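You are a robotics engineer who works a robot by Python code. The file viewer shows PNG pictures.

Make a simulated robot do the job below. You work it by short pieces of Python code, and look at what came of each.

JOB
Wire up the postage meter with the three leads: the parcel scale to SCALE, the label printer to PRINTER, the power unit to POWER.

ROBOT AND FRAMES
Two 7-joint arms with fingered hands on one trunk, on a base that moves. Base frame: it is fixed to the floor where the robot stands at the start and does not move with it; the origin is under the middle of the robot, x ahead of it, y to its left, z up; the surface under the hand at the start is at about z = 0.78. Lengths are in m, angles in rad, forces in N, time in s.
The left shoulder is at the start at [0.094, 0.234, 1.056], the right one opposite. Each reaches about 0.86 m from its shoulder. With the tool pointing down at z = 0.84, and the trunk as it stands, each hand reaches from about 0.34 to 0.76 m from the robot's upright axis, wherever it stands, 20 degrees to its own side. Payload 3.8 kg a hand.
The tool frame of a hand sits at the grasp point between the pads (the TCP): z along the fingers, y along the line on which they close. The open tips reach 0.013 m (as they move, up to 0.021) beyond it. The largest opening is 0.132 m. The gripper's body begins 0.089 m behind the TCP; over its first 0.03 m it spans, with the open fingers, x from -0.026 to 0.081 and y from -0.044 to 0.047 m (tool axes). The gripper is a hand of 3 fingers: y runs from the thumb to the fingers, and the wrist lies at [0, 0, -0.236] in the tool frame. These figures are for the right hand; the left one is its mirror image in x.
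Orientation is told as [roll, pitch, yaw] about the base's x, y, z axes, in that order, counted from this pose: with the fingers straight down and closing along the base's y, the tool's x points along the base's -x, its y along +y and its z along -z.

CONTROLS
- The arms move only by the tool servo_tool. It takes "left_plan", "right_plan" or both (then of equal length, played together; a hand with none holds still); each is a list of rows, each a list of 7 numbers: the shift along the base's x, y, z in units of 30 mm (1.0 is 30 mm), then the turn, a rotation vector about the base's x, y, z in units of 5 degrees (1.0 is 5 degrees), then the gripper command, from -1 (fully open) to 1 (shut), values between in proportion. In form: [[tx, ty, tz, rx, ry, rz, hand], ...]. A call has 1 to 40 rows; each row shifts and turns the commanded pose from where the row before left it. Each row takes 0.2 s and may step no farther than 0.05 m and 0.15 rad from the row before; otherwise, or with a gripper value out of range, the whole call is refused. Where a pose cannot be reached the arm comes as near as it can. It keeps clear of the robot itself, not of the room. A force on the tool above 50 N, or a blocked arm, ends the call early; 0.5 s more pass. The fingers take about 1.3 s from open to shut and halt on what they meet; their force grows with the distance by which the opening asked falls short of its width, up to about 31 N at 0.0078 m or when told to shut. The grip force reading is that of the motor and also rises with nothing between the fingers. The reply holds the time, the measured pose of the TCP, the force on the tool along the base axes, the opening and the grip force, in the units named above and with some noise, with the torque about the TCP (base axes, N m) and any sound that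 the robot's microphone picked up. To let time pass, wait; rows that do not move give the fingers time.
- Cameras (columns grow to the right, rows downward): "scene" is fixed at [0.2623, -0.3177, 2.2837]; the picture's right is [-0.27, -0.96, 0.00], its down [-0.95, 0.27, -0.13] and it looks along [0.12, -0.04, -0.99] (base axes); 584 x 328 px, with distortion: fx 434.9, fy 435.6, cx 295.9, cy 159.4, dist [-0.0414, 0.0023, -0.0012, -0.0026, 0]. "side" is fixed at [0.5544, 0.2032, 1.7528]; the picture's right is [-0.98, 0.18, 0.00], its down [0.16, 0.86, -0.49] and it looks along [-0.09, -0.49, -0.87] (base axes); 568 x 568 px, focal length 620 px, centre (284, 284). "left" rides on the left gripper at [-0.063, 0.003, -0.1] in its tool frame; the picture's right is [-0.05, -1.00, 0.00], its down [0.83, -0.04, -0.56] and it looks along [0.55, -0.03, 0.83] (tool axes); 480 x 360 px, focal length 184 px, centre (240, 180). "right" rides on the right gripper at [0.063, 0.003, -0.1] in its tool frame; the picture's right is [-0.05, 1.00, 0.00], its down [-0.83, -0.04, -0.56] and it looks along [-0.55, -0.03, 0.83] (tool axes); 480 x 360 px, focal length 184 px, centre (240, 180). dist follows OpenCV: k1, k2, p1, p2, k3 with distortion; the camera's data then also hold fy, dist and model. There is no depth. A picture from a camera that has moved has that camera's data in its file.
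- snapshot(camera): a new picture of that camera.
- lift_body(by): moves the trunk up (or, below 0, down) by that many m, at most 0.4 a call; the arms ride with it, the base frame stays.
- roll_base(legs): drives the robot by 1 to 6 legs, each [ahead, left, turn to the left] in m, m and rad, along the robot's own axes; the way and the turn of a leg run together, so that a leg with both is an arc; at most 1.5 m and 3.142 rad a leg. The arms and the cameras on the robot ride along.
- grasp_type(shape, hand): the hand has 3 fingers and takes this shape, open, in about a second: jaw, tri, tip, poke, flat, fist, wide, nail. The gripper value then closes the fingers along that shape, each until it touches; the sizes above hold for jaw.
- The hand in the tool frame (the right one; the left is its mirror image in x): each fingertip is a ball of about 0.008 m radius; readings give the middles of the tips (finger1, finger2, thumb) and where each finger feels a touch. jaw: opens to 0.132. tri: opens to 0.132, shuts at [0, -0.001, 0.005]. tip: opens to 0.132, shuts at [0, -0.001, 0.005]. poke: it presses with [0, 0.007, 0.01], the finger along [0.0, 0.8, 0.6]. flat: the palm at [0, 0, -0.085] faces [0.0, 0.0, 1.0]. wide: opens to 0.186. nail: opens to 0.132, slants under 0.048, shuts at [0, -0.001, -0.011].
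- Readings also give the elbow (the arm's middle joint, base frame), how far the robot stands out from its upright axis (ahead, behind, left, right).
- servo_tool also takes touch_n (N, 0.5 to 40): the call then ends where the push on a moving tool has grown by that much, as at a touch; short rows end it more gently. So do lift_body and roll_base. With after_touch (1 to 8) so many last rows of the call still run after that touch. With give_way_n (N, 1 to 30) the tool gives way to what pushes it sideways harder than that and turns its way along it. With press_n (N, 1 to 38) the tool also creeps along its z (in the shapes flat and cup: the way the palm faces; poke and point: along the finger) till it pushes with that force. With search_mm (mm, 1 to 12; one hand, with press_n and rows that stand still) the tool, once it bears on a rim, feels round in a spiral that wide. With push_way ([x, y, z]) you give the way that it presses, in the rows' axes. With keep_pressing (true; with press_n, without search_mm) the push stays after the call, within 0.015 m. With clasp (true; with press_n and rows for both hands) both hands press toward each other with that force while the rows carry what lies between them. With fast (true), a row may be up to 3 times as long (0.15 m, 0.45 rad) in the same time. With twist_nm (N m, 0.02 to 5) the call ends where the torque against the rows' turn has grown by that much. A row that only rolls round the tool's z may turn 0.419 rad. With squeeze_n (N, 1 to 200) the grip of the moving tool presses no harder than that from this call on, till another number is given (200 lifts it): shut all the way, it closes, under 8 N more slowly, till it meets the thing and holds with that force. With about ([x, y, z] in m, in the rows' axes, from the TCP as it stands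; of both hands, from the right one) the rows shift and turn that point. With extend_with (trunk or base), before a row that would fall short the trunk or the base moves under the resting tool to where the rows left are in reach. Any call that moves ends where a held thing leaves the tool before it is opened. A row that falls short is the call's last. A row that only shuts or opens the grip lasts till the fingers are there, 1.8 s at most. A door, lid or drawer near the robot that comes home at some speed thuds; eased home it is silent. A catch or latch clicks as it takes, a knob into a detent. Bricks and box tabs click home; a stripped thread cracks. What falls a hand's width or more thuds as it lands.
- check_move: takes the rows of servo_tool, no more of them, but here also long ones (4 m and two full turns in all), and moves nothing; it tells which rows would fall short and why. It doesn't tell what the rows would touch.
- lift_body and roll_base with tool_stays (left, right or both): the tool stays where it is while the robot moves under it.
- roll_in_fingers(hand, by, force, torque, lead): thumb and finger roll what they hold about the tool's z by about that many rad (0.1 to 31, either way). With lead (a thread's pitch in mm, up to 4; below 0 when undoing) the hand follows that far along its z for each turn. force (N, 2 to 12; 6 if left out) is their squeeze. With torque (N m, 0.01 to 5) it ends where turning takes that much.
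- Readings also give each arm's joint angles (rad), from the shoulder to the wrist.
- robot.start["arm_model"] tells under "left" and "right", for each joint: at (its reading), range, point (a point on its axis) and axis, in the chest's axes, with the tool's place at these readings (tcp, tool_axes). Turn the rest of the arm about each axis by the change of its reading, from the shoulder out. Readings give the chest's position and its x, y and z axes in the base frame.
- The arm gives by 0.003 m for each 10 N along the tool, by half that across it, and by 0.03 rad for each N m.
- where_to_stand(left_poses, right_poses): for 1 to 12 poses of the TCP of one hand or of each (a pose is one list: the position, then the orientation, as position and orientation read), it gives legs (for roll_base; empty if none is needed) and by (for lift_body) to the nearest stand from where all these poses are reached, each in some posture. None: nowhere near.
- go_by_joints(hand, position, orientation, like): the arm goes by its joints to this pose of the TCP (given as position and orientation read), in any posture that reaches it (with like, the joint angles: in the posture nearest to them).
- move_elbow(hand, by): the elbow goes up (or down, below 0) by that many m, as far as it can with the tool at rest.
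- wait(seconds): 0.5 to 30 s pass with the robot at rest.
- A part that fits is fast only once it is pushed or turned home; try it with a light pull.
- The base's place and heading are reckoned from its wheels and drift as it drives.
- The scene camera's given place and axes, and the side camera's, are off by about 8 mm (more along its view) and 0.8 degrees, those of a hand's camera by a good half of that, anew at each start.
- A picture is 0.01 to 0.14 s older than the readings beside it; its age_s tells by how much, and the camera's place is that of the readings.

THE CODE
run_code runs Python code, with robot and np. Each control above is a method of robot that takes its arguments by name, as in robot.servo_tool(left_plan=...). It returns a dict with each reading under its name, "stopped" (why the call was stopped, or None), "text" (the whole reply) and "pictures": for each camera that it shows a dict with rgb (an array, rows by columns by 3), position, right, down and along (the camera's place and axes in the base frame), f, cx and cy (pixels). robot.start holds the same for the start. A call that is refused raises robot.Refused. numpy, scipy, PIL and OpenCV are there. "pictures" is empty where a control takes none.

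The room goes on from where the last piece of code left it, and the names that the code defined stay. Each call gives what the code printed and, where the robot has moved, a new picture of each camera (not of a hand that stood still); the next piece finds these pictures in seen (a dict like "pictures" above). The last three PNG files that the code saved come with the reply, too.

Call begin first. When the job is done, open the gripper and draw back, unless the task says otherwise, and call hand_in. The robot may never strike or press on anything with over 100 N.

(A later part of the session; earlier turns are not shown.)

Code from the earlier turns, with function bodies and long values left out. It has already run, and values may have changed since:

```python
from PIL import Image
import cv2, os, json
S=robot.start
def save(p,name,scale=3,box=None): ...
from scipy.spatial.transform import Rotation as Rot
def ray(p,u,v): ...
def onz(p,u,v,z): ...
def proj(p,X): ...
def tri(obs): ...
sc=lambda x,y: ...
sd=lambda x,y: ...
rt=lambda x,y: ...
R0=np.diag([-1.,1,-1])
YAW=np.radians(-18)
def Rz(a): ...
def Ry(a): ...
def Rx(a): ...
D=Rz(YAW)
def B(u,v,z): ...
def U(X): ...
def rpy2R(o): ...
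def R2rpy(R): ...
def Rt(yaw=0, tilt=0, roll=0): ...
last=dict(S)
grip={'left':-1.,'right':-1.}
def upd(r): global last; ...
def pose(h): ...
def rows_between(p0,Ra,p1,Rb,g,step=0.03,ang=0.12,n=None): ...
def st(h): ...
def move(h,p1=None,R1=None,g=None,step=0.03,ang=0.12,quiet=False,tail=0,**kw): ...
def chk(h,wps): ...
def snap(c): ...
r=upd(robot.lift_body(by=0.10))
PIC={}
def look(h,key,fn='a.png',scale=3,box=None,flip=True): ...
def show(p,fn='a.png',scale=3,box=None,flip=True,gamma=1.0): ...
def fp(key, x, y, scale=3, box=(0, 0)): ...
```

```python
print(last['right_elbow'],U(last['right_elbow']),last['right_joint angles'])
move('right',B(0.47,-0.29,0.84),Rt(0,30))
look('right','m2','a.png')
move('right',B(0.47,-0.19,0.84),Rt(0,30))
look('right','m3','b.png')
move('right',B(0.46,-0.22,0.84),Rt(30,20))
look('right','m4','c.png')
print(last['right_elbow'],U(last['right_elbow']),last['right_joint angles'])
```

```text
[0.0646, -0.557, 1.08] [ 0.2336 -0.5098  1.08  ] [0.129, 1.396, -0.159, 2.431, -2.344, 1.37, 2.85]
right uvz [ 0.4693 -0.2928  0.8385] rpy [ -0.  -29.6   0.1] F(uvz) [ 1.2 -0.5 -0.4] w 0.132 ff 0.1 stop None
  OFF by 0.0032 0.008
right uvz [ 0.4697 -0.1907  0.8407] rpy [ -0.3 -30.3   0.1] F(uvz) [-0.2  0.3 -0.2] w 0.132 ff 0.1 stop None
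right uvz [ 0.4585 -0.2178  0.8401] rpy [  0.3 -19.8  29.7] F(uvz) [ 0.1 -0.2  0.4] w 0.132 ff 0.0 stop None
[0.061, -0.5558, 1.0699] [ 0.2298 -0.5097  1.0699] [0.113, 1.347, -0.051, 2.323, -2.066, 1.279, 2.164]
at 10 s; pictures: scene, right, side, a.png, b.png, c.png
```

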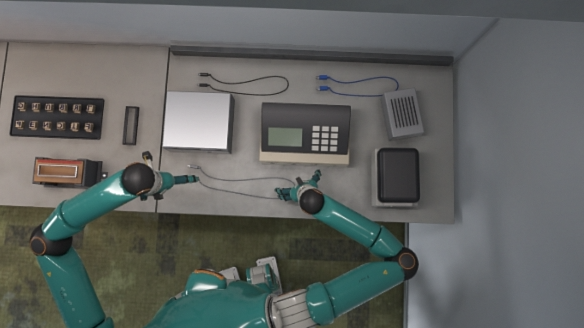

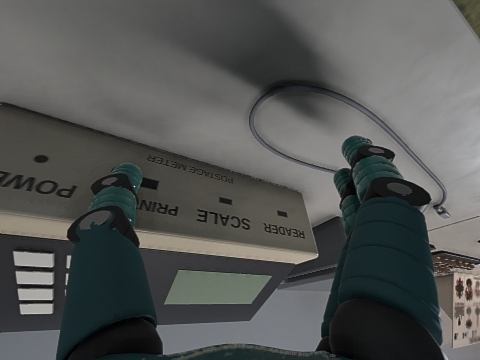

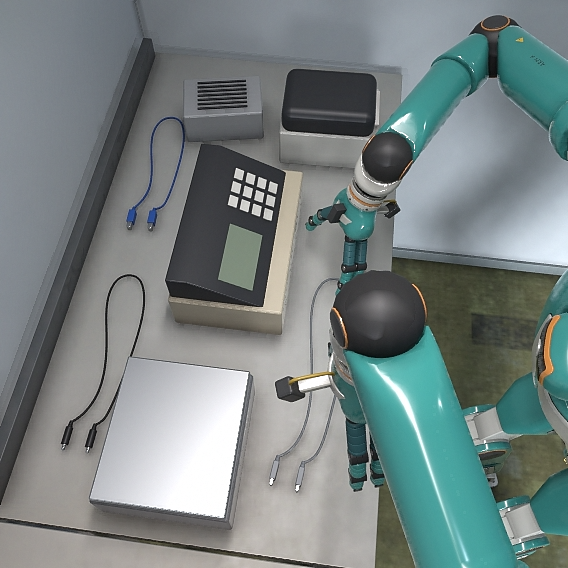

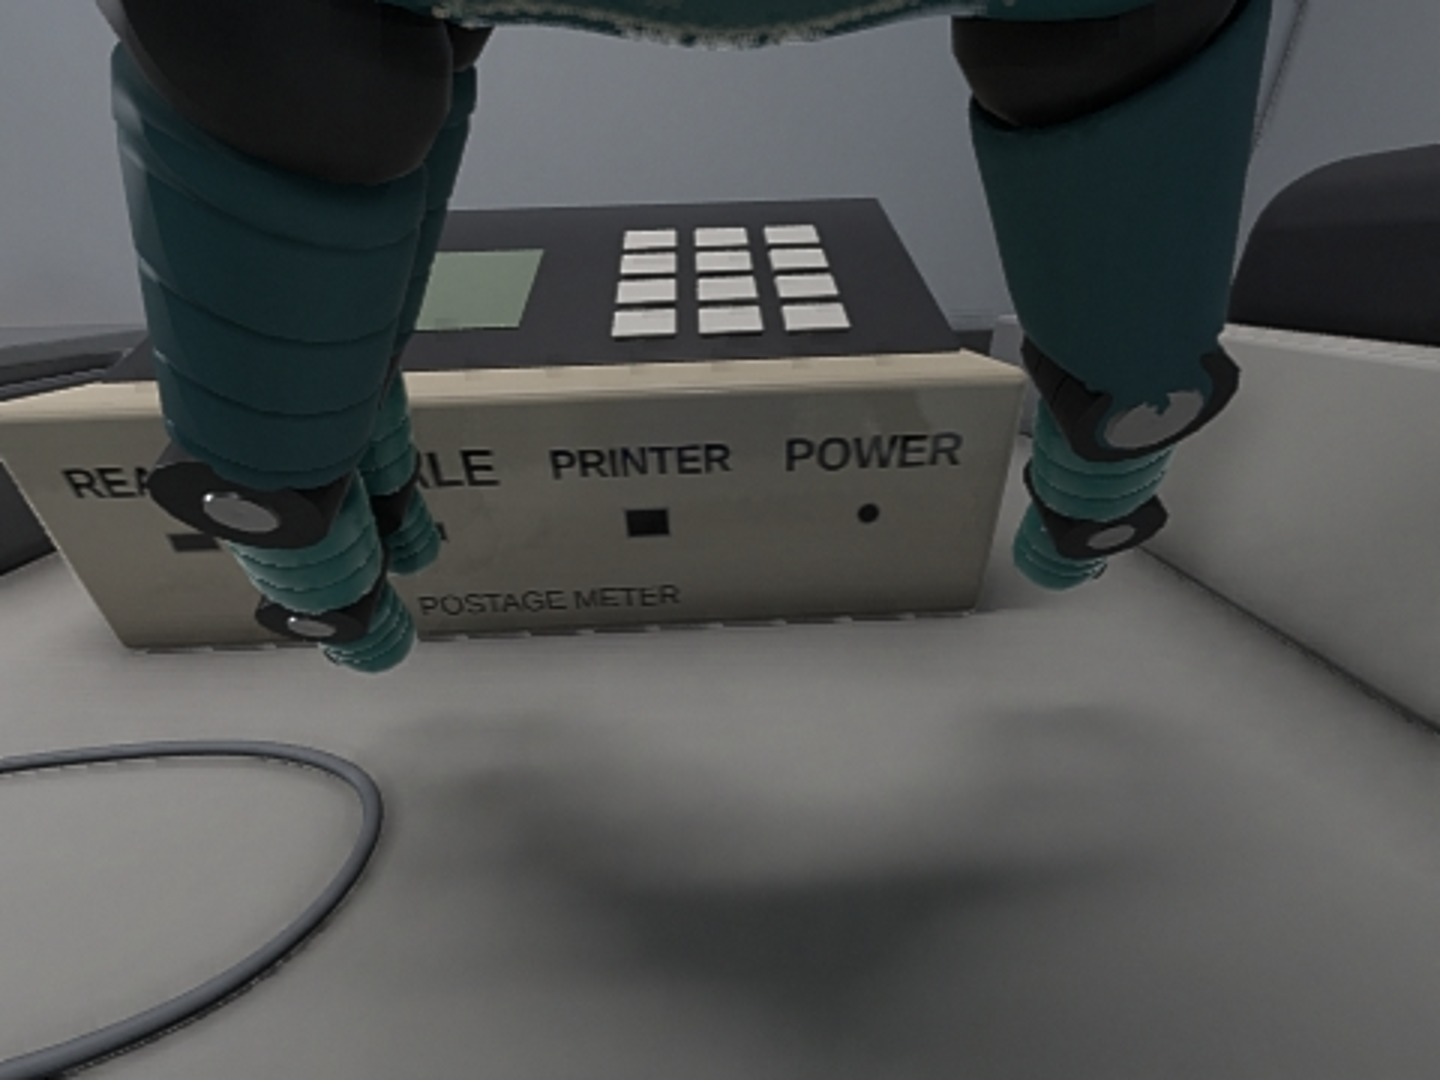

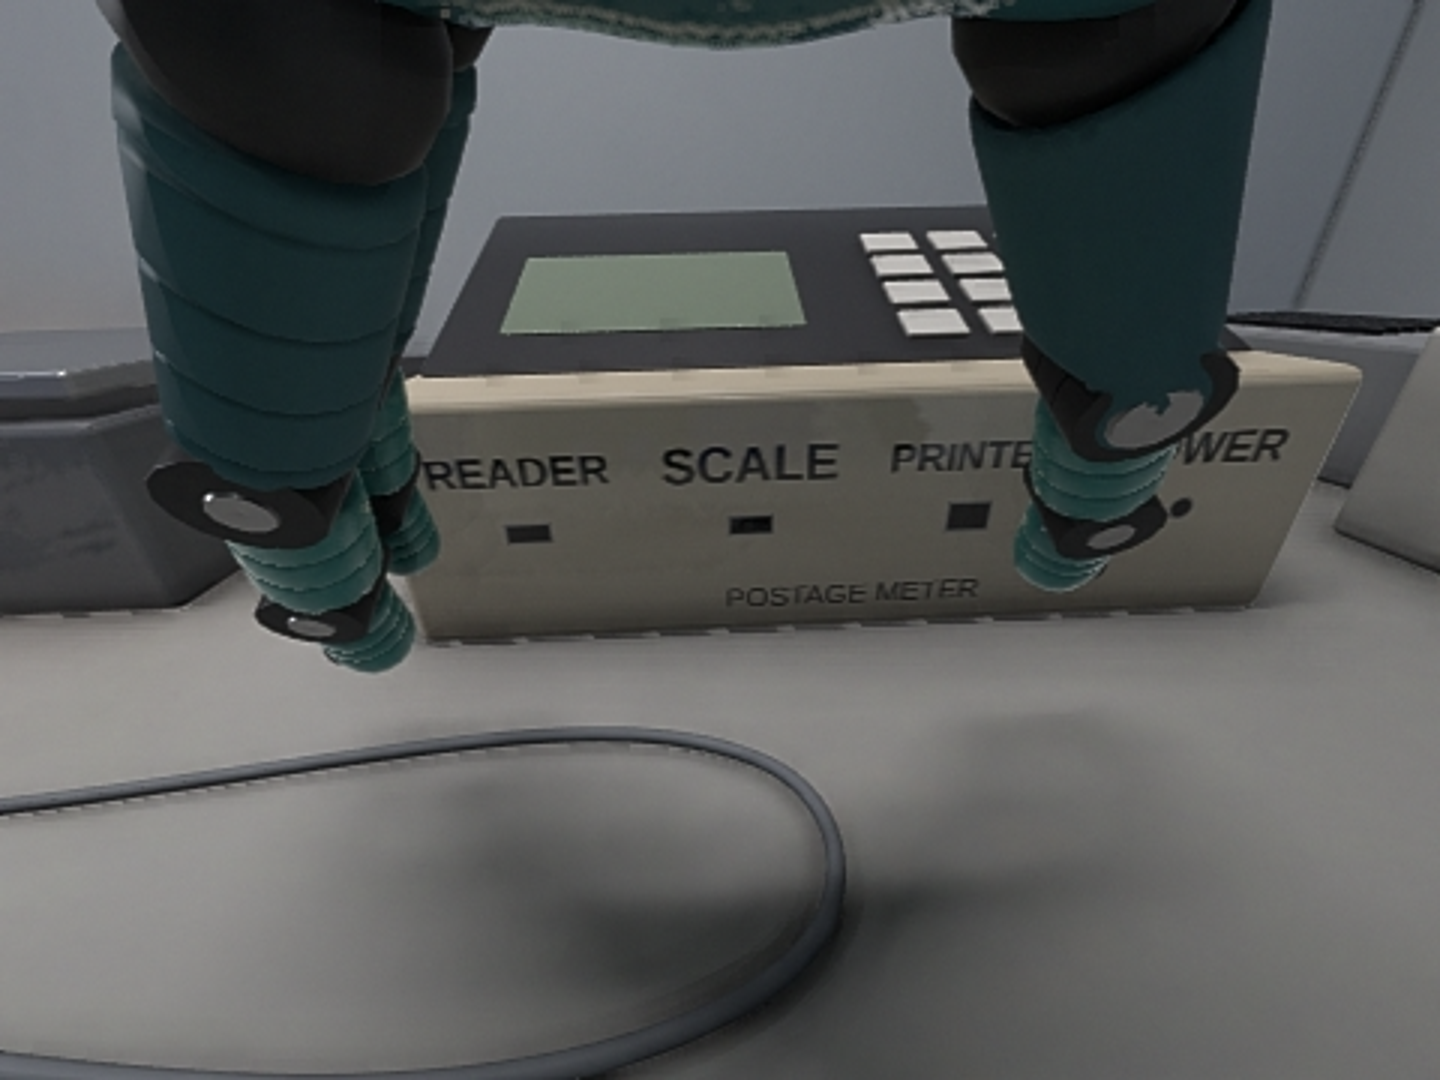

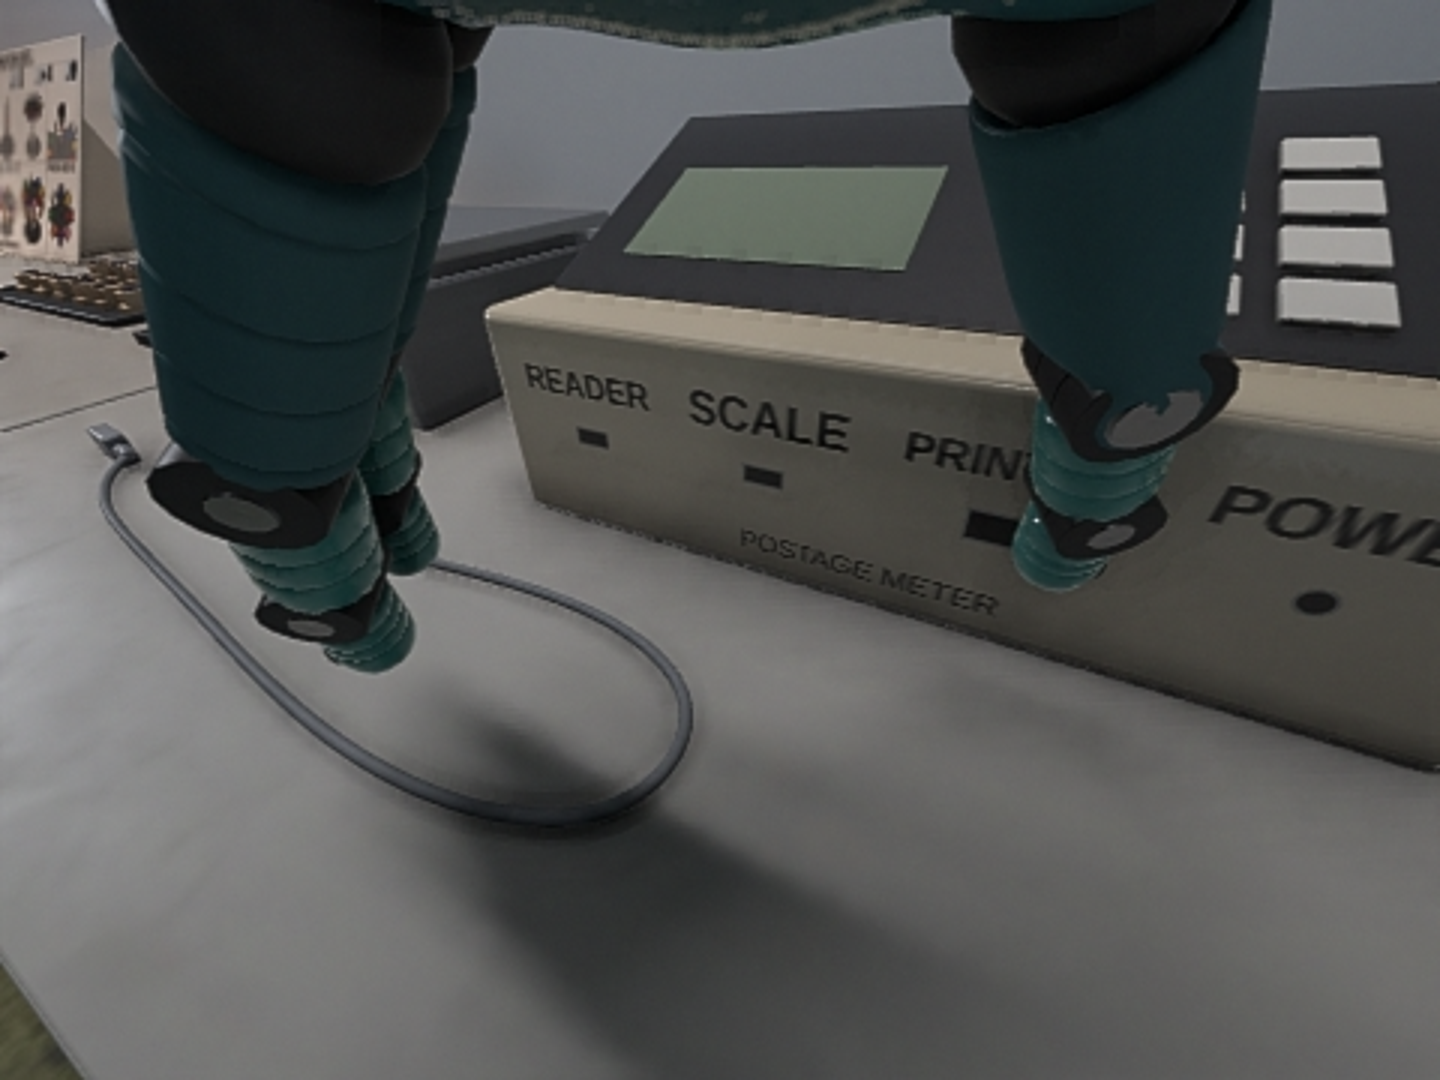

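```python
def blob(p,uv,r=9,dark=True):
    g=p['rgb'].astype(float).mean(2); u,v=uv
    x0,y0=int(round(u))-r,int(round(v))-r
    if x0<0 or y0<0 or x0+2*r+1>g.shape[1] or y0+2*r+1>g.shape[0]: return None
    w=g[y0:y0+2*r+1,x0:x0+2*r+1]
    bg=np.median(np.r_[w[0],w[-1],w[:,0],w[:,-1]]); lo=np.percentile(w[r-3:r+4,r-3:r+4],20)
    a=np.clip((bg-w)/(bg-lo+1e-6),0,1)
    m=(a>0.5).astype(np.uint8)
    n,lab=cv2.connectedComponents(m)
    if n<2: return None
    yy,xx=np.mgrid[:2*r+1,:2*r+1]
    k=min(range(1,n),key=lambda k:((xx[lab==k]-r)**2+(yy[lab==k]-r)**2).min())
    mm=cv2.dilate((lab==k).astype(np.uint8),np.ones((3,3),np.uint8))>0
    a=np.clip((a-0.25)/0.5,0,1)*mm
    return x0+(a*xx).sum()/a.sum()+0.5,y0+(a*yy).sum()/a.sum()+0.5,a.sum()
OBS={'READER':[('m0',479,718),('m3',529,534),('m4',593,438)],
'SCALE':[('m0',635,709),('m1',590,506),('m3',751,525),('m4',763,477)],
'PRINTER':[('m0',790,701),('m1',803,496),('m2',647,522),('m3',968,516)],
'POWER':[('m0',941,693),('m1',1012,487),('m2',868,513),('m3',1181,508),('m4',1316,602)]}
SK={}
for k,o in OBS.items():
    X,e=tri([fp(*q) for q in o]); SK[k]=X; print(k,U(X),e)
move('right',B(0.455,-0.25,0.85),Rt(-25,15)); look('right','m5')
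move('right',B(0.47,-0.24,0.83),Rt(0,0)); look('right','m6')
move('right',B(0.49,-0.17,0.83),Rt(0,42)); look('right','m7')
move('right',B(0.48,-0.17,0.86),Rt(0,25,20)); look('right','m8')
move('right',B(0.48,-0.19,0.86),Rt(0,25,-15)); look('right','m9')
def sheet(keys,fn='a.png',cols=3,scale=1,box=None,marks=None,gamma=1):
    ims=[]
    for k in keys:
        p=PIC[k]; a=np.ascontiguousarray(p['rgb'][::-1,::-1]); H,W=a.shape[:2]
        a=(255*(a/255.)**gamma).astype(np.uint8)
        b=box or (0,0,W,H)
        a=cv2.resize(a[b[1]:b[3],b[0]:b[2]],None,fx=scale,fy=scale,interpolation=cv2.INTER_CUBIC)
        if marks is not None:
            for u,v in proj(p,np.array(marks)):
                cv2.circle(a,(int((W-u-b[0])*scale),int((H-v-b[1])*scale)),2,(255,0,0),-1)
        ims.append(a)
    while len(ims)%cols: ims.append(ims[0]*0)
    Image.fromarray(np.vstack([np.hstack(ims[i:i+cols]) for i in range(0,len(ims),cols)])).save(fn)
sheet(['m5','m6','m7','m8','m9'],marks=list(SK.values()))
```

```text
READER [ 0.5226 -0.1313  0.8223] [0.0001, 0.0005, 0.0007]
SCALE [ 0.5223 -0.2006  0.8228] [0.0004, 0.0006, 0.0006, 0.001]
PRINTER [ 0.5215 -0.2698  0.8236] [0.0005, 0.0005, 0.0007, 0.0005]
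POWER [ 0.5213 -0.3392  0.8236] [0.0005, 0.0006, 0.0005, 0.0008, 0.0006]
right uvz [ 0.4563 -0.2511  0.8492] rpy [ -0.1 -15.1 -25. ] F(uvz) [ 0.4 -0.4 -1. ] w 0.132 ff 0.1 stop None
right uvz [ 0.4693 -0.2391  0.8301] rpy [0.1 0.2 0. ] F(uvz) [-0.6 -0.1  1.1] w 0.132 ff 0.0 stop None
right uvz [ 0.4909 -0.1707  0.8313] rpy [ -0.1 -41.3   0.3] F(uvz) [-0.2 -0.2 -0.2] w 0.132 ff 0.0 stop None
right uvz [ 0.4813 -0.1702  0.8614] rpy [ 19.9 -24.7  -0.1] F(uvz) [0.6 0.4 0.4] w 0.132 ff 0.1 stop None
right uvz [ 0.4818 -0.1903  0.8606] rpy [-14.9 -25.2   0.1] F(uvz) [0.1 0.  0.2] w 0.132 ff 0.0 stop None
at 19 s; pictures: scene, right, side, a.png
```

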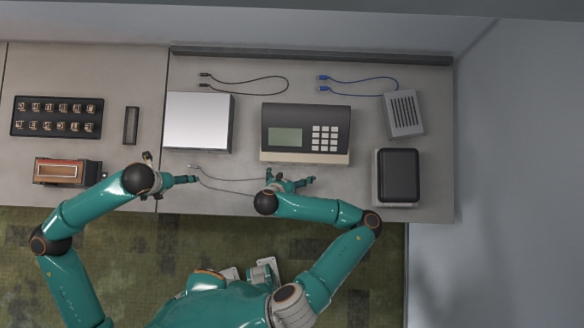

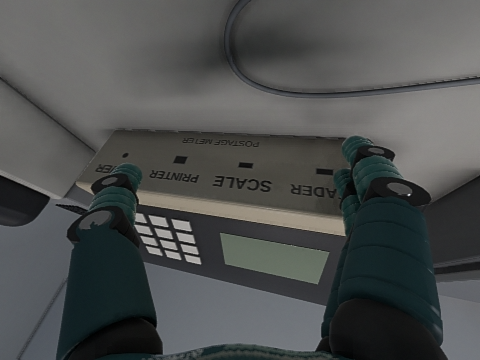

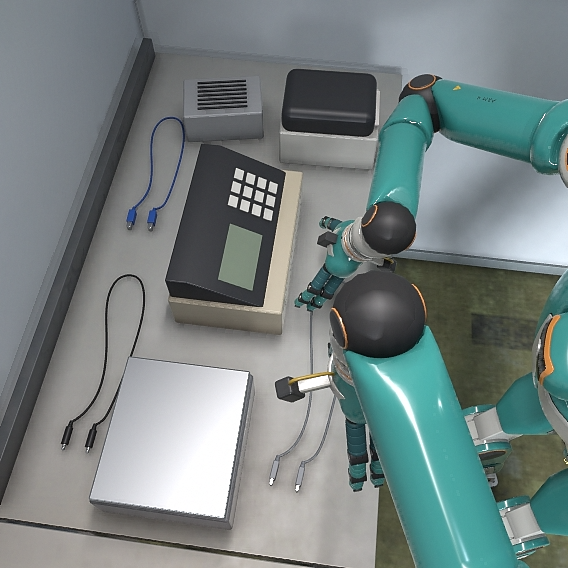

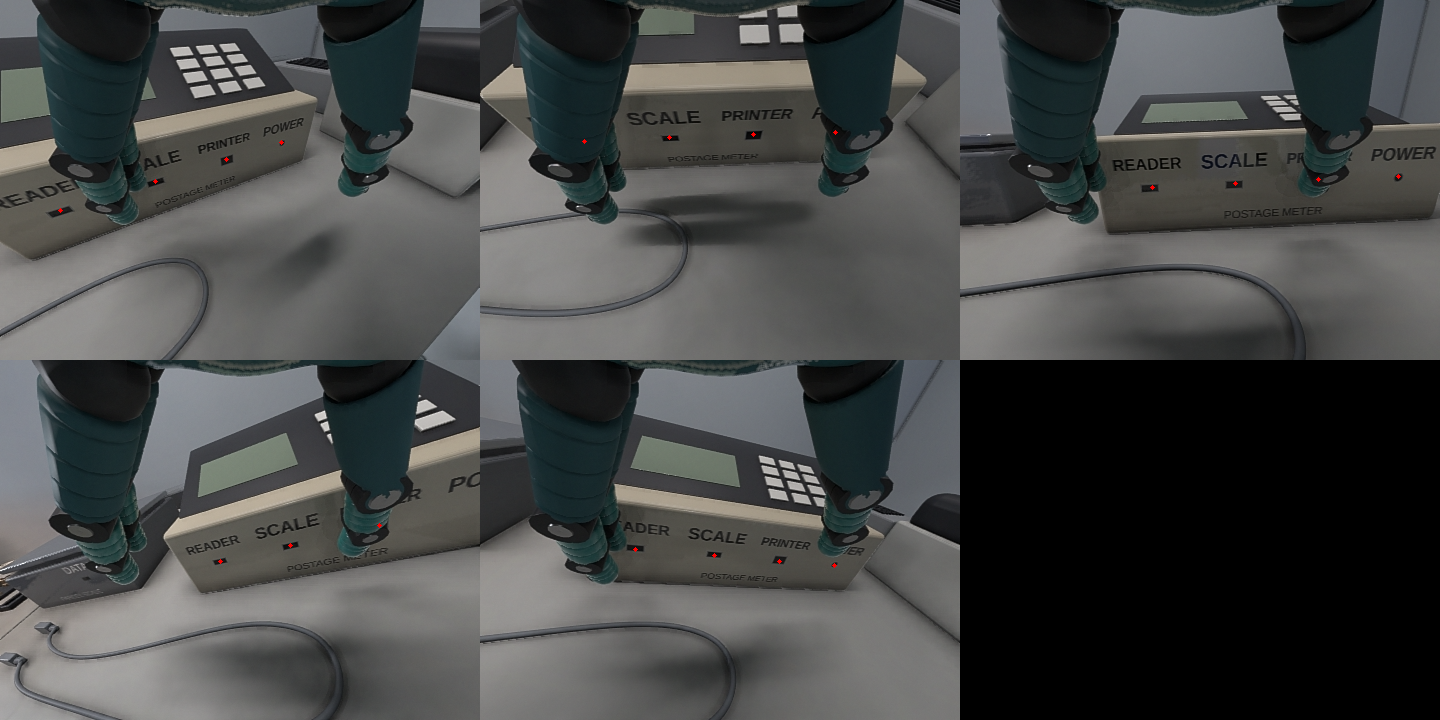

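```python
from scipy.optimize import least_squares
def camR(p): return np.stack([p['right'],p['down'],p['along']],1)
for k in ['m0','m1','m2','m5','m8']:
    p=PIC[k]; t,R=p['tcp']; print(k,R.T@(p['position']-t),Rot.from_matrix(R.T@camR(p)).as_rotvec(),p['age_s'])
vis={'m0':'READER SCALE PRINTER POWER','m1':'SCALE PRINTER','m2':'PRINTER POWER','m3':'READER SCALE PRINTER','m4':'READER SCALE POWER','m5':'READER SCALE PRINTER POWER','m6':'SCALE PRINTER','m7':'READER SCALE POWER','m8':'READER SCALE','m9':'READER SCALE PRINTER POWER'}
obs=[]
for k,ns in vis.items():
    for n in ns.split():
        uv=proj(PIC[k],SK[n])[0]; b=blob(PIC[k],uv,11)
        obs.append((k,n,b[0],b[1])); 
def corr(p,c):
    q=dict(p); Rc=camR(p); q['position']=np.array(p['position'])+Rc@c[:3]
    Rn=Rc@Rot.from_rotvec(c[3:6]).as_matrix(); q['right'],q['down'],q['along']=Rn.T
    return q
names=list(SK); keys=list(vis)
def res(x):
    c=x[:6]; X=x[6:18].reshape(4,3); E=x[18:].reshape(-1,6); r=[]
    for k,n,u,v in obs:
        r+=list((proj(corr(PIC[k],c+E[keys.index(k)]),X[names.index(n)])[0]-[u,v])/0.25)
    r+=list(c[:3]/0.004)+list(c[3:]/0.008)+list((E/np.array([3e-4]*3+[1e-3]*3)).ravel())
    return np.array(r)
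x0=np.r_[np.zeros(6),np.array([SK[n] for n in names]).ravel(),np.zeros(6*len(keys))]
s=least_squares(res,x0,x_scale=0.001); print(s.x[:6], np.sqrt(np.diag(np.linalg.inv(s.jac.T@s.jac)))[:18])
print(np.std(s.fun[:2*len(obs)])*0.25, np.abs(s.x[18:].reshape(-1,6)).max(0))
CC={'right':s.x[:6].copy(),'left':np.zeros(6)}
for i,n in enumerate(names): SK[n]=s.x[6+3*i:9+3*i].copy(); print(n,U(SK[n]))
# fingertip check
p=PIC['m3']; t,R=p['tcp']
for q in (p,corr(p,CC['right'])):
    uv=proj(q,np.array([t+R@np.array(f) for f in [[0.012,0.074,0.005],[-0.012,0.074,0.005],[0,-0.075,0.004]]])); print((np.array([480,360])-uv)*3)
```

```text
m0 [ 0.0631  0.0034 -0.1011] [-0.4518 -0.4746  1.5728] 0.03
m1 [ 0.0627  0.0041 -0.1006] [-0.4502 -0.4756  1.5732] 0.04
m2 [ 0.0642  0.0055 -0.1013] [-0.452  -0.4775  1.5686] 0.04
m5 [ 0.0636  0.0029 -0.1019] [-0.4516 -0.4762  1.5709] 0.037
m8 [ 0.0636  0.0038 -0.1005] [-0.4518 -0.4766  1.5714] 0.037
[ 0.0008  0.0001 -0.0006  0.003   0.0049 -0.0001] [0.0006 0.0008 0.0005 0.0023 0.0029 0.0025 0.0008 0.0006 0.0007 0.0006 0.0006 0.0007 0.0006 0.0006 0.0008 0.0007 0.0007 0.0008]
0.11849453677159204 [0.0006 0.0007 0.0003 0.0013 0.0008 0.0005]
READER [ 0.5224 -0.1286  0.8218]
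SCALE [ 0.5223 -0.1987  0.822 ]
PRINTER [ 0.5219 -0.2685  0.8225]
POWER [ 0.5221 -0.3386  0.8224]
[[ 375.028   631.6984]
 [ 405.4211  535.8184]
 [1058.9182  549.9539]]
[[ 384.5369  629.5551]
 [ 413.8754  534.4697]
 [1064.5315  548.6558]]
at 19 s; pictures: none, as the robot has not moved
```

```python
off=np.array([(PIC[k]['tcp'][1].T@(PIC[k]['position']-PIC[k]['tcp'][0])) for k in keys]); print(off.mean(0),off.std(0))
rr=Rot.from_matrix([PIC[k]['tcp'][1].T@camR(PIC[k]) for k in keys]); print(rr.mean().as_matrix(), rr.as_rotvec().std(0))
move('left',B(0.33,0.42,1.09),Rt(18,0))
move('right',B(0.47,-0.1,0.90),Rt(0,25))
chk('right',[(B(0.50,0.10,0.88),Rt(0,25))])
move('right',B(0.50,0.06,0.87),Rt(0,25)); look('right','s0')
move('right',B(0.51,0.13,0.85),Rt(0,25)); look('right','s1','b.png')
```

```text
[ 0.0632  0.0037 -0.101 ] [0.0006 0.0011 0.0007]
[[-0.0519 -0.8309 -0.5541]
 [ 0.9986 -0.0429 -0.0293]
 [ 0.0006 -0.5548  0.832 ]] [0.0015 0.001  0.0014]
left uvz [0.3303 0.4198 1.0902] rpy [-0.1 -0.2 18.1] F(uvz) [ 0.3 -0.   0.5] w 0.1319 ff 0.1 stop None
right uvz [ 0.4706 -0.0979  0.9001] rpy [ -0.6 -24.9   0.1] F(uvz) [ 0.8  0.2 -0.5] w 0.132 ff 0.1 stop None
right hand would fall short: row 2 (row 2: joint 6, 7 at its end (1 is at the shoulder); short by 0.068 m and 0.0 rad; another posture of the arm reaches the last pose; with extend_with the robot looks for a place from which the rows are in reach)
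right fingertips at the last pose, as now bent (base frame): [[0.52, 0.013, 0.871], [0.541, 0.006, 0.881], [0.484, -0.132, 0.876]]
right uvz [0.5006 0.0603 0.8703] rpy [  0.1 -24.8  -0.1] F(uvz) [ 0.6 -1.2 -0.8] w 0.132 ff 0.1 stop None
right uvz [0.5094 0.1286 0.85  ] rpy [  0.2 -25.2   0.2] F(uvz) [-1.2 -1.4  0.9] w 0.132 ff 0.2 stop None
at 25 s; pictures: scene, right, left, side, a.png, b.png
```

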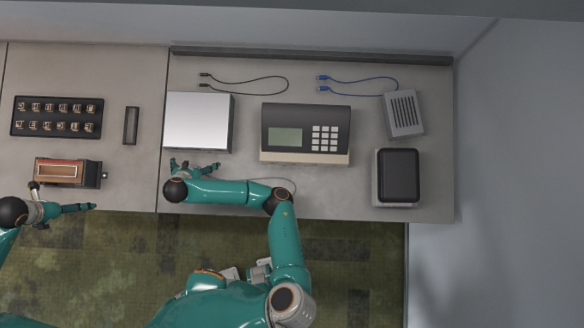

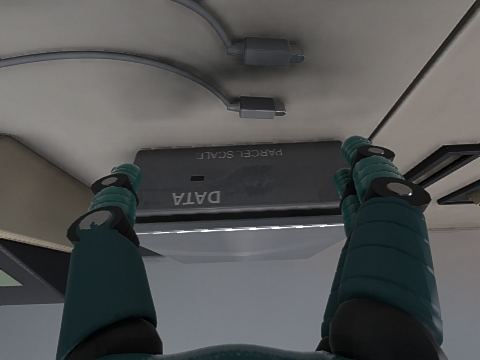

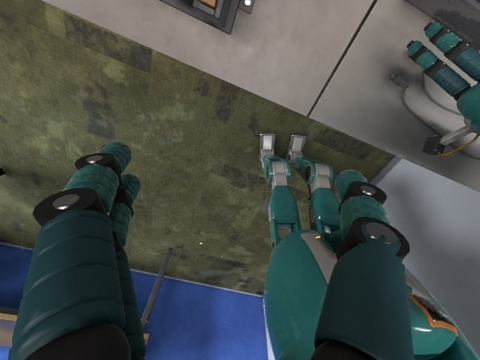

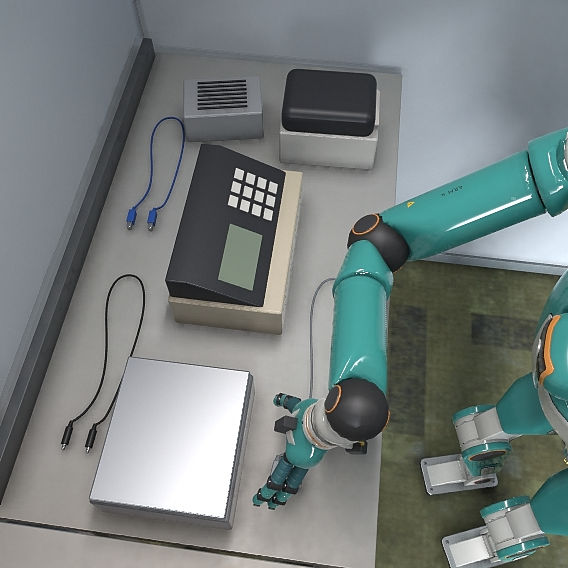

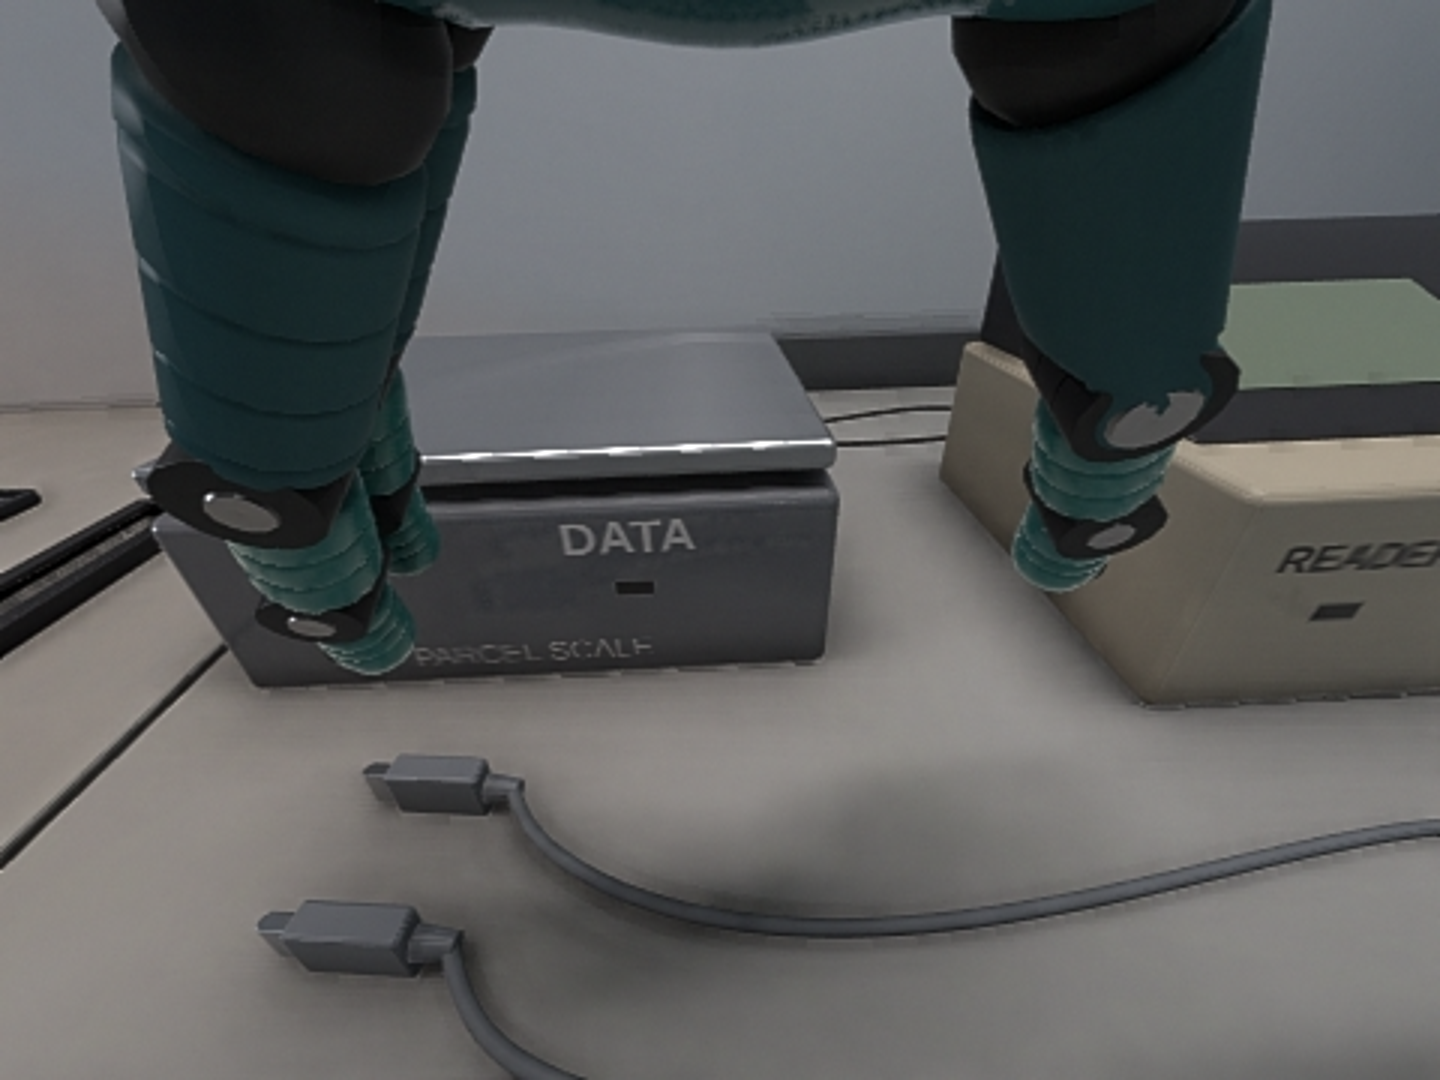

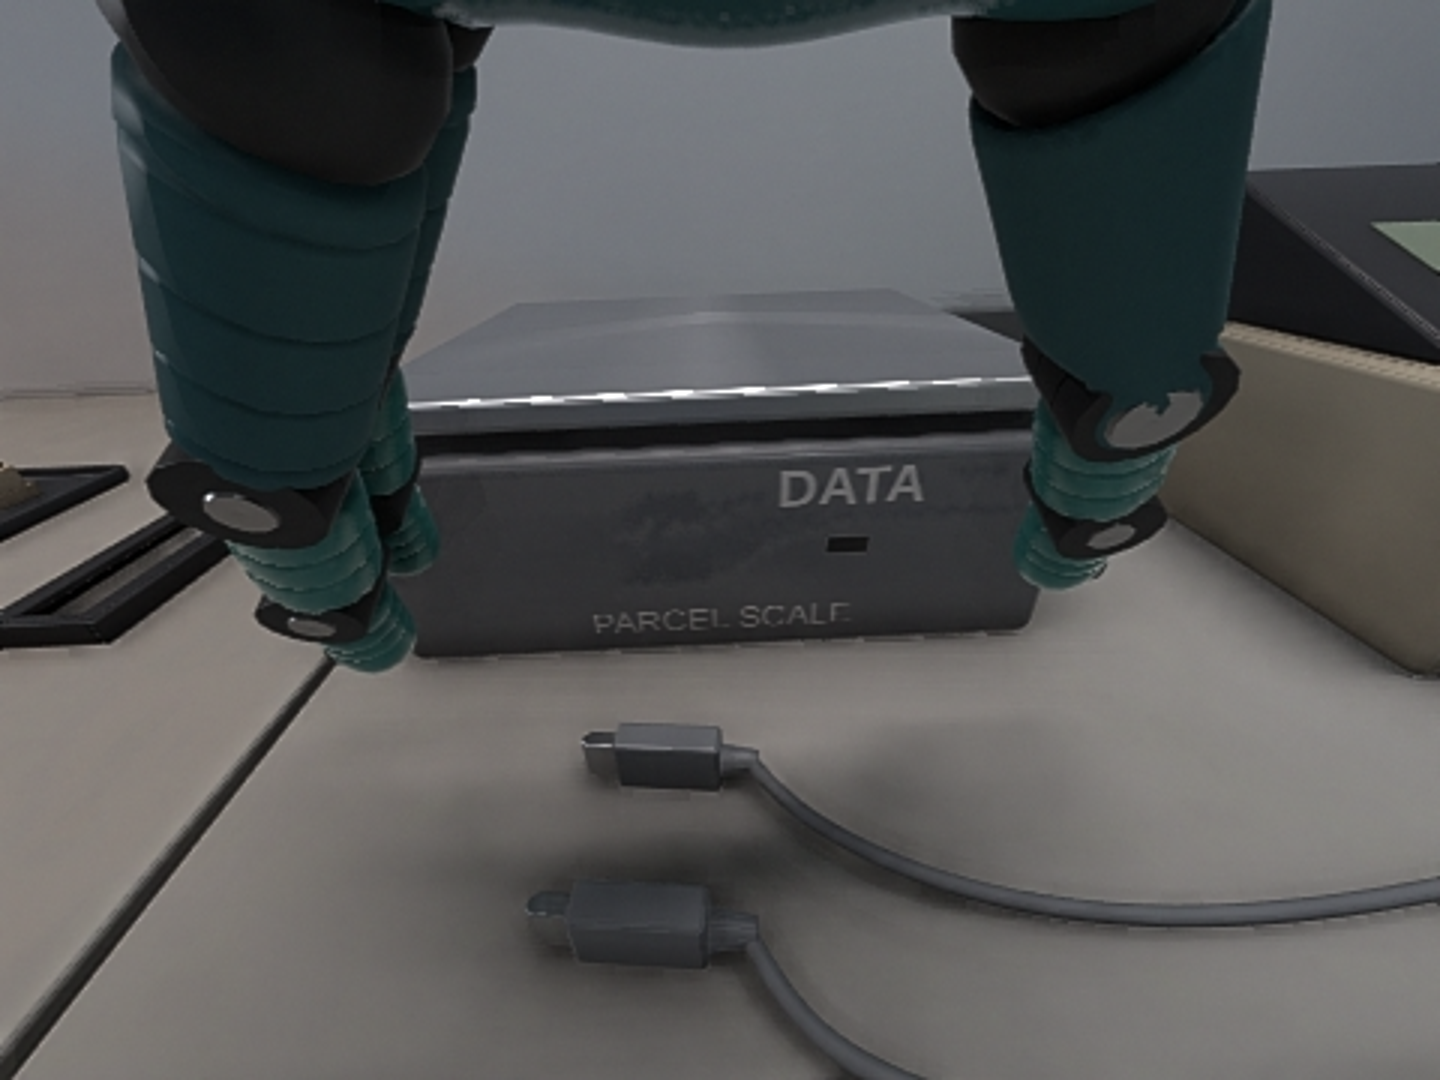

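```python
def cp(key):
    p=PIC[key]; return corr(p,CC[p.get('hand','right')]) if p.get('tcp') is not None else p
def fp(key,x,y,scale=3,box=(0,0)):
    p=cp(key); H,W=p['rgb'].shape[:2]
    return p,W-(box[0]+x/scale),H-(box[1]+y/scale)
def T(*o):
    X,e=tri([fp(*q) for q in o]); print(U(X),e); return X
SK['DATA']=T(('s0',635,588),('s1',847,544))
T(('s0',258,686),('s1',412,657));T(('s0',824,659),('s1',1028,630))
print('plug far')
T(('s0',386,779),('s1',616,750));T(('s0',478,784),('s1',719,756));T(('s0',482,814),('s1',719,790));T(('s0',399,755),('s1',621,723))
T(('s0',363,772),('s1',583,745))
move('right',B(0.50,0.14,0.825),Rt(0,0)); look('right','s2','a.png',5,(120,120,360,330))
move('right',B(0.47,0.13,0.81),Rt(0,20)); look('right','s3','b.png',5,(120,100,360,310))
```

```text
[0.5567 0.0898 0.8195] [0.0004, 0.0004]
[0.5671 0.2475 0.7718] [0.0003, 0.0003]
[0.5593 0.0195 0.7779] [0.0001, 0.0001]
plug far
[0.5043 0.1604 0.7928] [0.0001, 0.0001]
[0.5022 0.1336 0.7912] [0.0001, 0.0001]
[0.4993 0.134  0.7811] [0.0001, 0.0001]
[0.5122 0.1599 0.7936] [0.0001, 0.0001]
[0.5089 0.1703 0.7902] [0.0003, 0.0003]
right uvz [0.4987 0.1412 0.8235] rpy [ 0.2 -0.1 -0. ] F(uvz) [-0.4 -0.9  0.6] w 0.132 ff 0.1 stop None
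right uvz [0.4714 0.1288 0.8109] rpy [  0.1 -20.2   0.1] F(uvz) [ 1.1  0.1 -0.1] w 0.132 ff 0.0 stop None
at 27 s; pictures: scene, right, side, a.png, b.png
```

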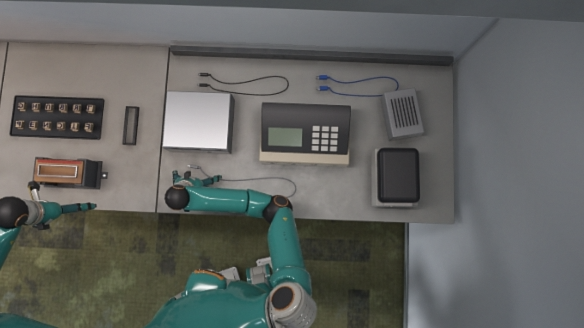

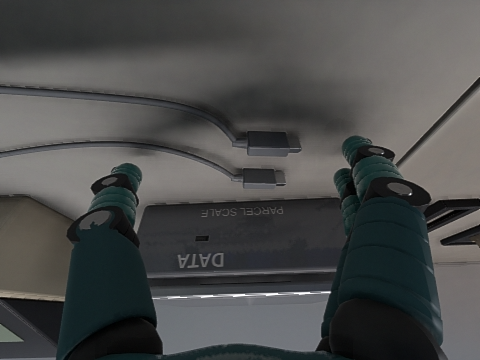

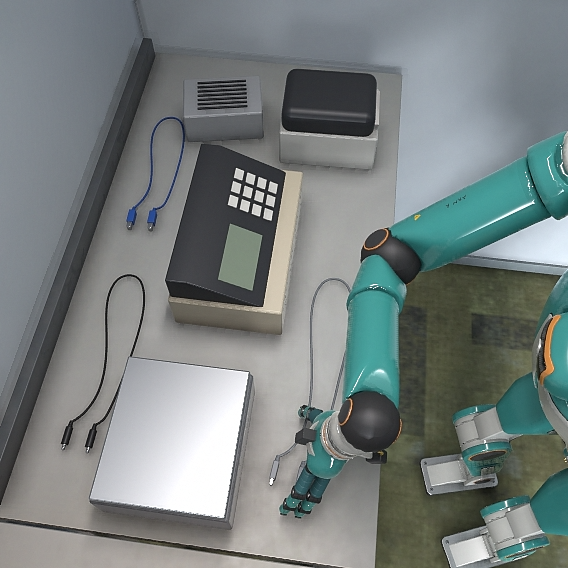

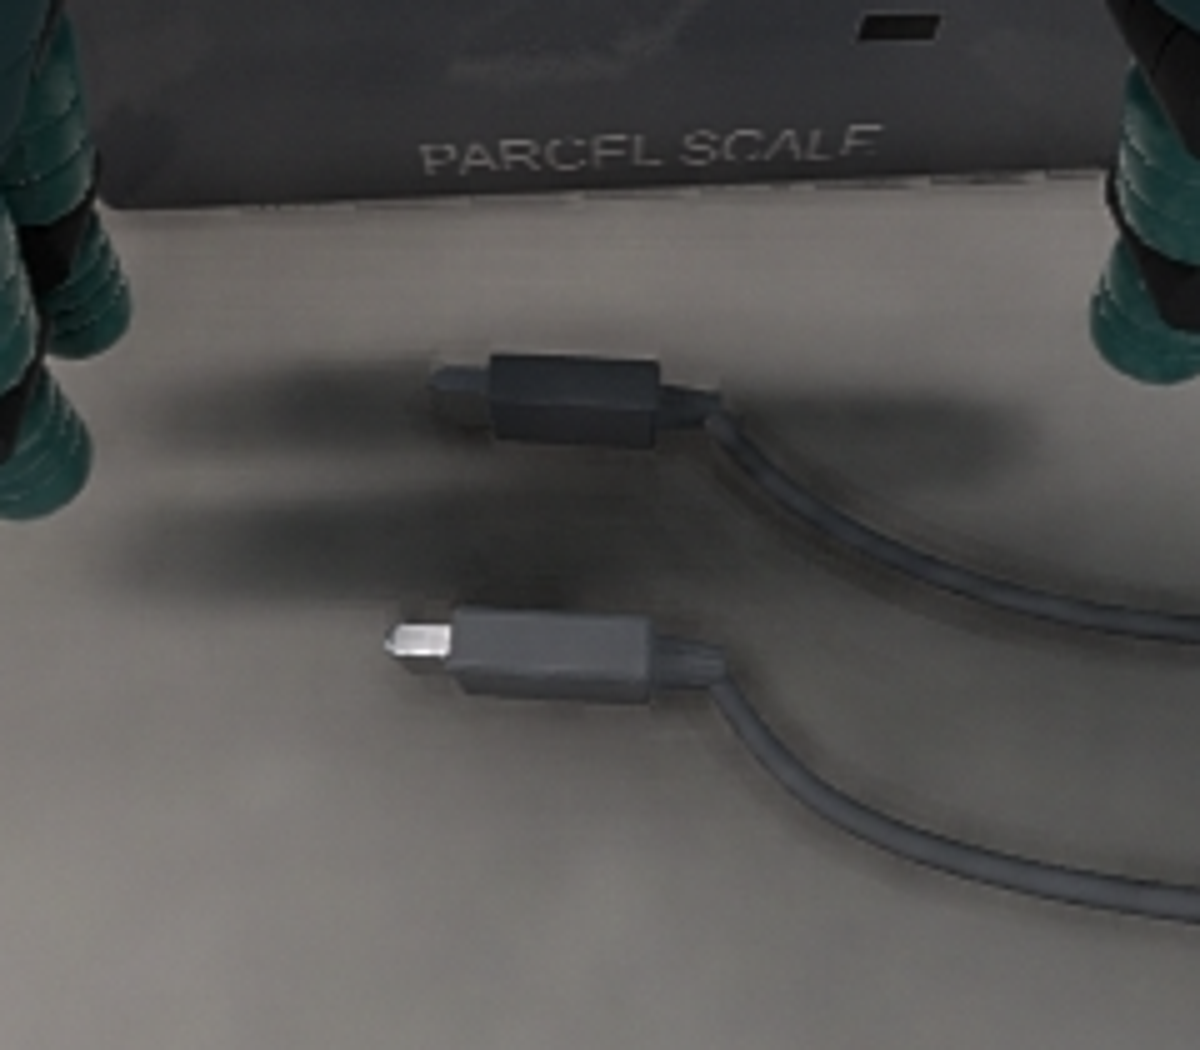

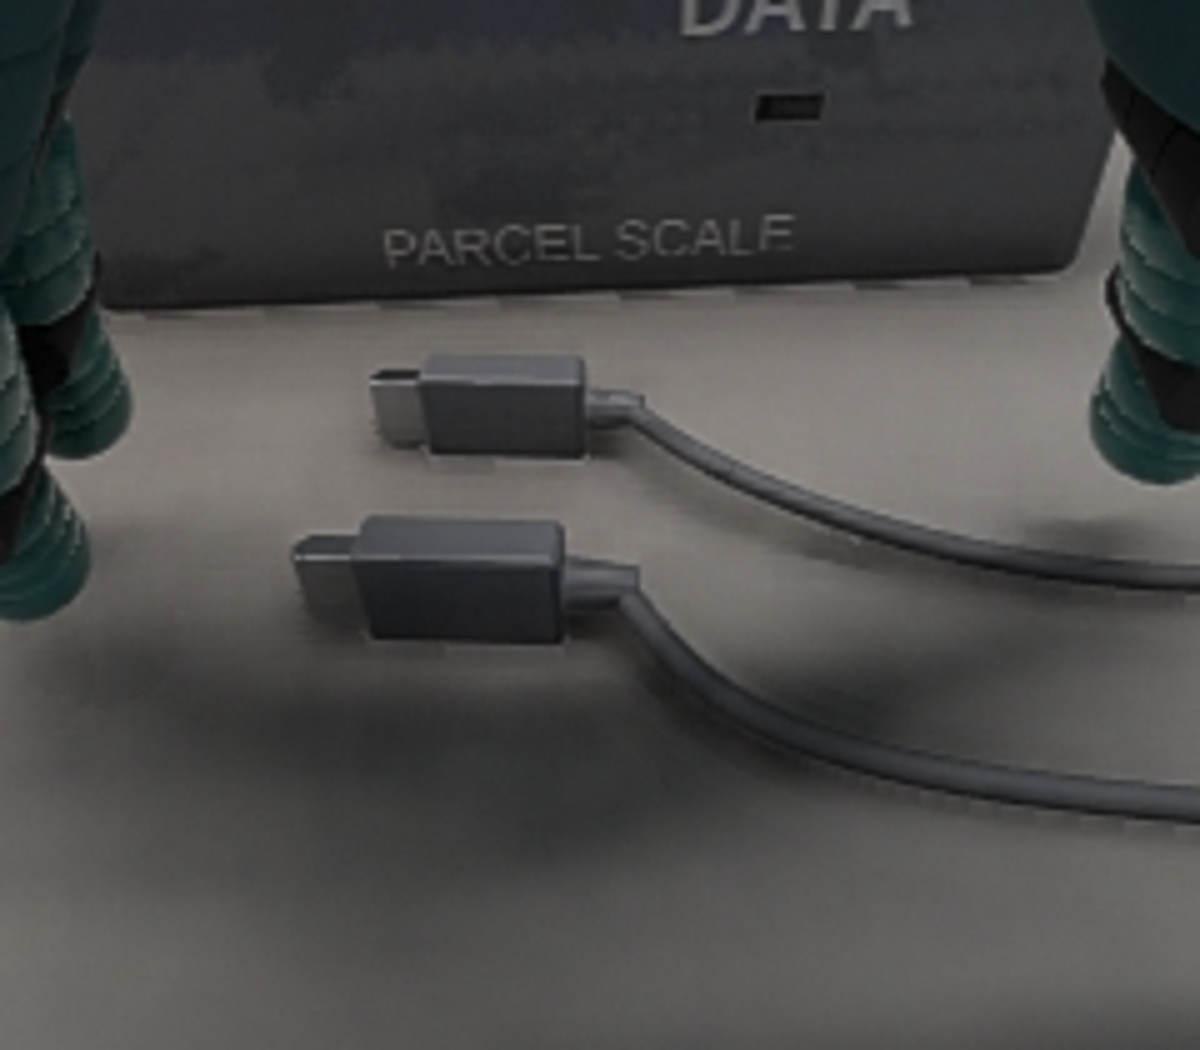

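```python
def el(h): print(h,'elbow',U(last[h+'_elbow']),last[h+'_joint angles'])
move('right',B(0.47,0.10,0.92),Rt(0,15))
move('right',B(0.44,-0.25,0.98),Rt(0,10)); el('right')
chk('right',[(B(0.36,-0.45,0.98),Rt(-10,5)),(B(0.33,-0.52,0.9),Rt(-10,5))])
```

```text
right uvz [0.4718 0.1157 0.8626] rpy [ -0.  -17.4   0.1] F(uvz) [-0.   0.7 -1.1] w 0.132 ff 0.1 stop None
  OFF by 0.0595 0.041
right uvz [0.4723 0.1114 0.8643] rpy [ -0.  -17.4   0.1] F(uvz) [-0.5  0.  -0.4] w 0.132 ff 0.0 stop None
  OFF by 0.3808 0.128
right elbow [ 0.3804 -0.1643  0.9751] [1.143, 0.361, -0.74, 1.792, -2.522, 2.016, 3.009]
right hand would fall short: row 1, 2, 3, 4, 5, 6, 7 (row 1: joint 6, 7 at its end (1 is at the shoulder); short by 0.093 m and 0.035 rad; another posture of the arm reaches the last pose; with extend_with the robot looks for a place from which the rows are in reach)
right fingertips at the last pose, as now bent (base frame): [[0.179, -0.526, 0.893], [0.2, -0.537, 0.895], [0.12, -0.663, 0.895]]
at 29 s; pictures: scene, right, side
```

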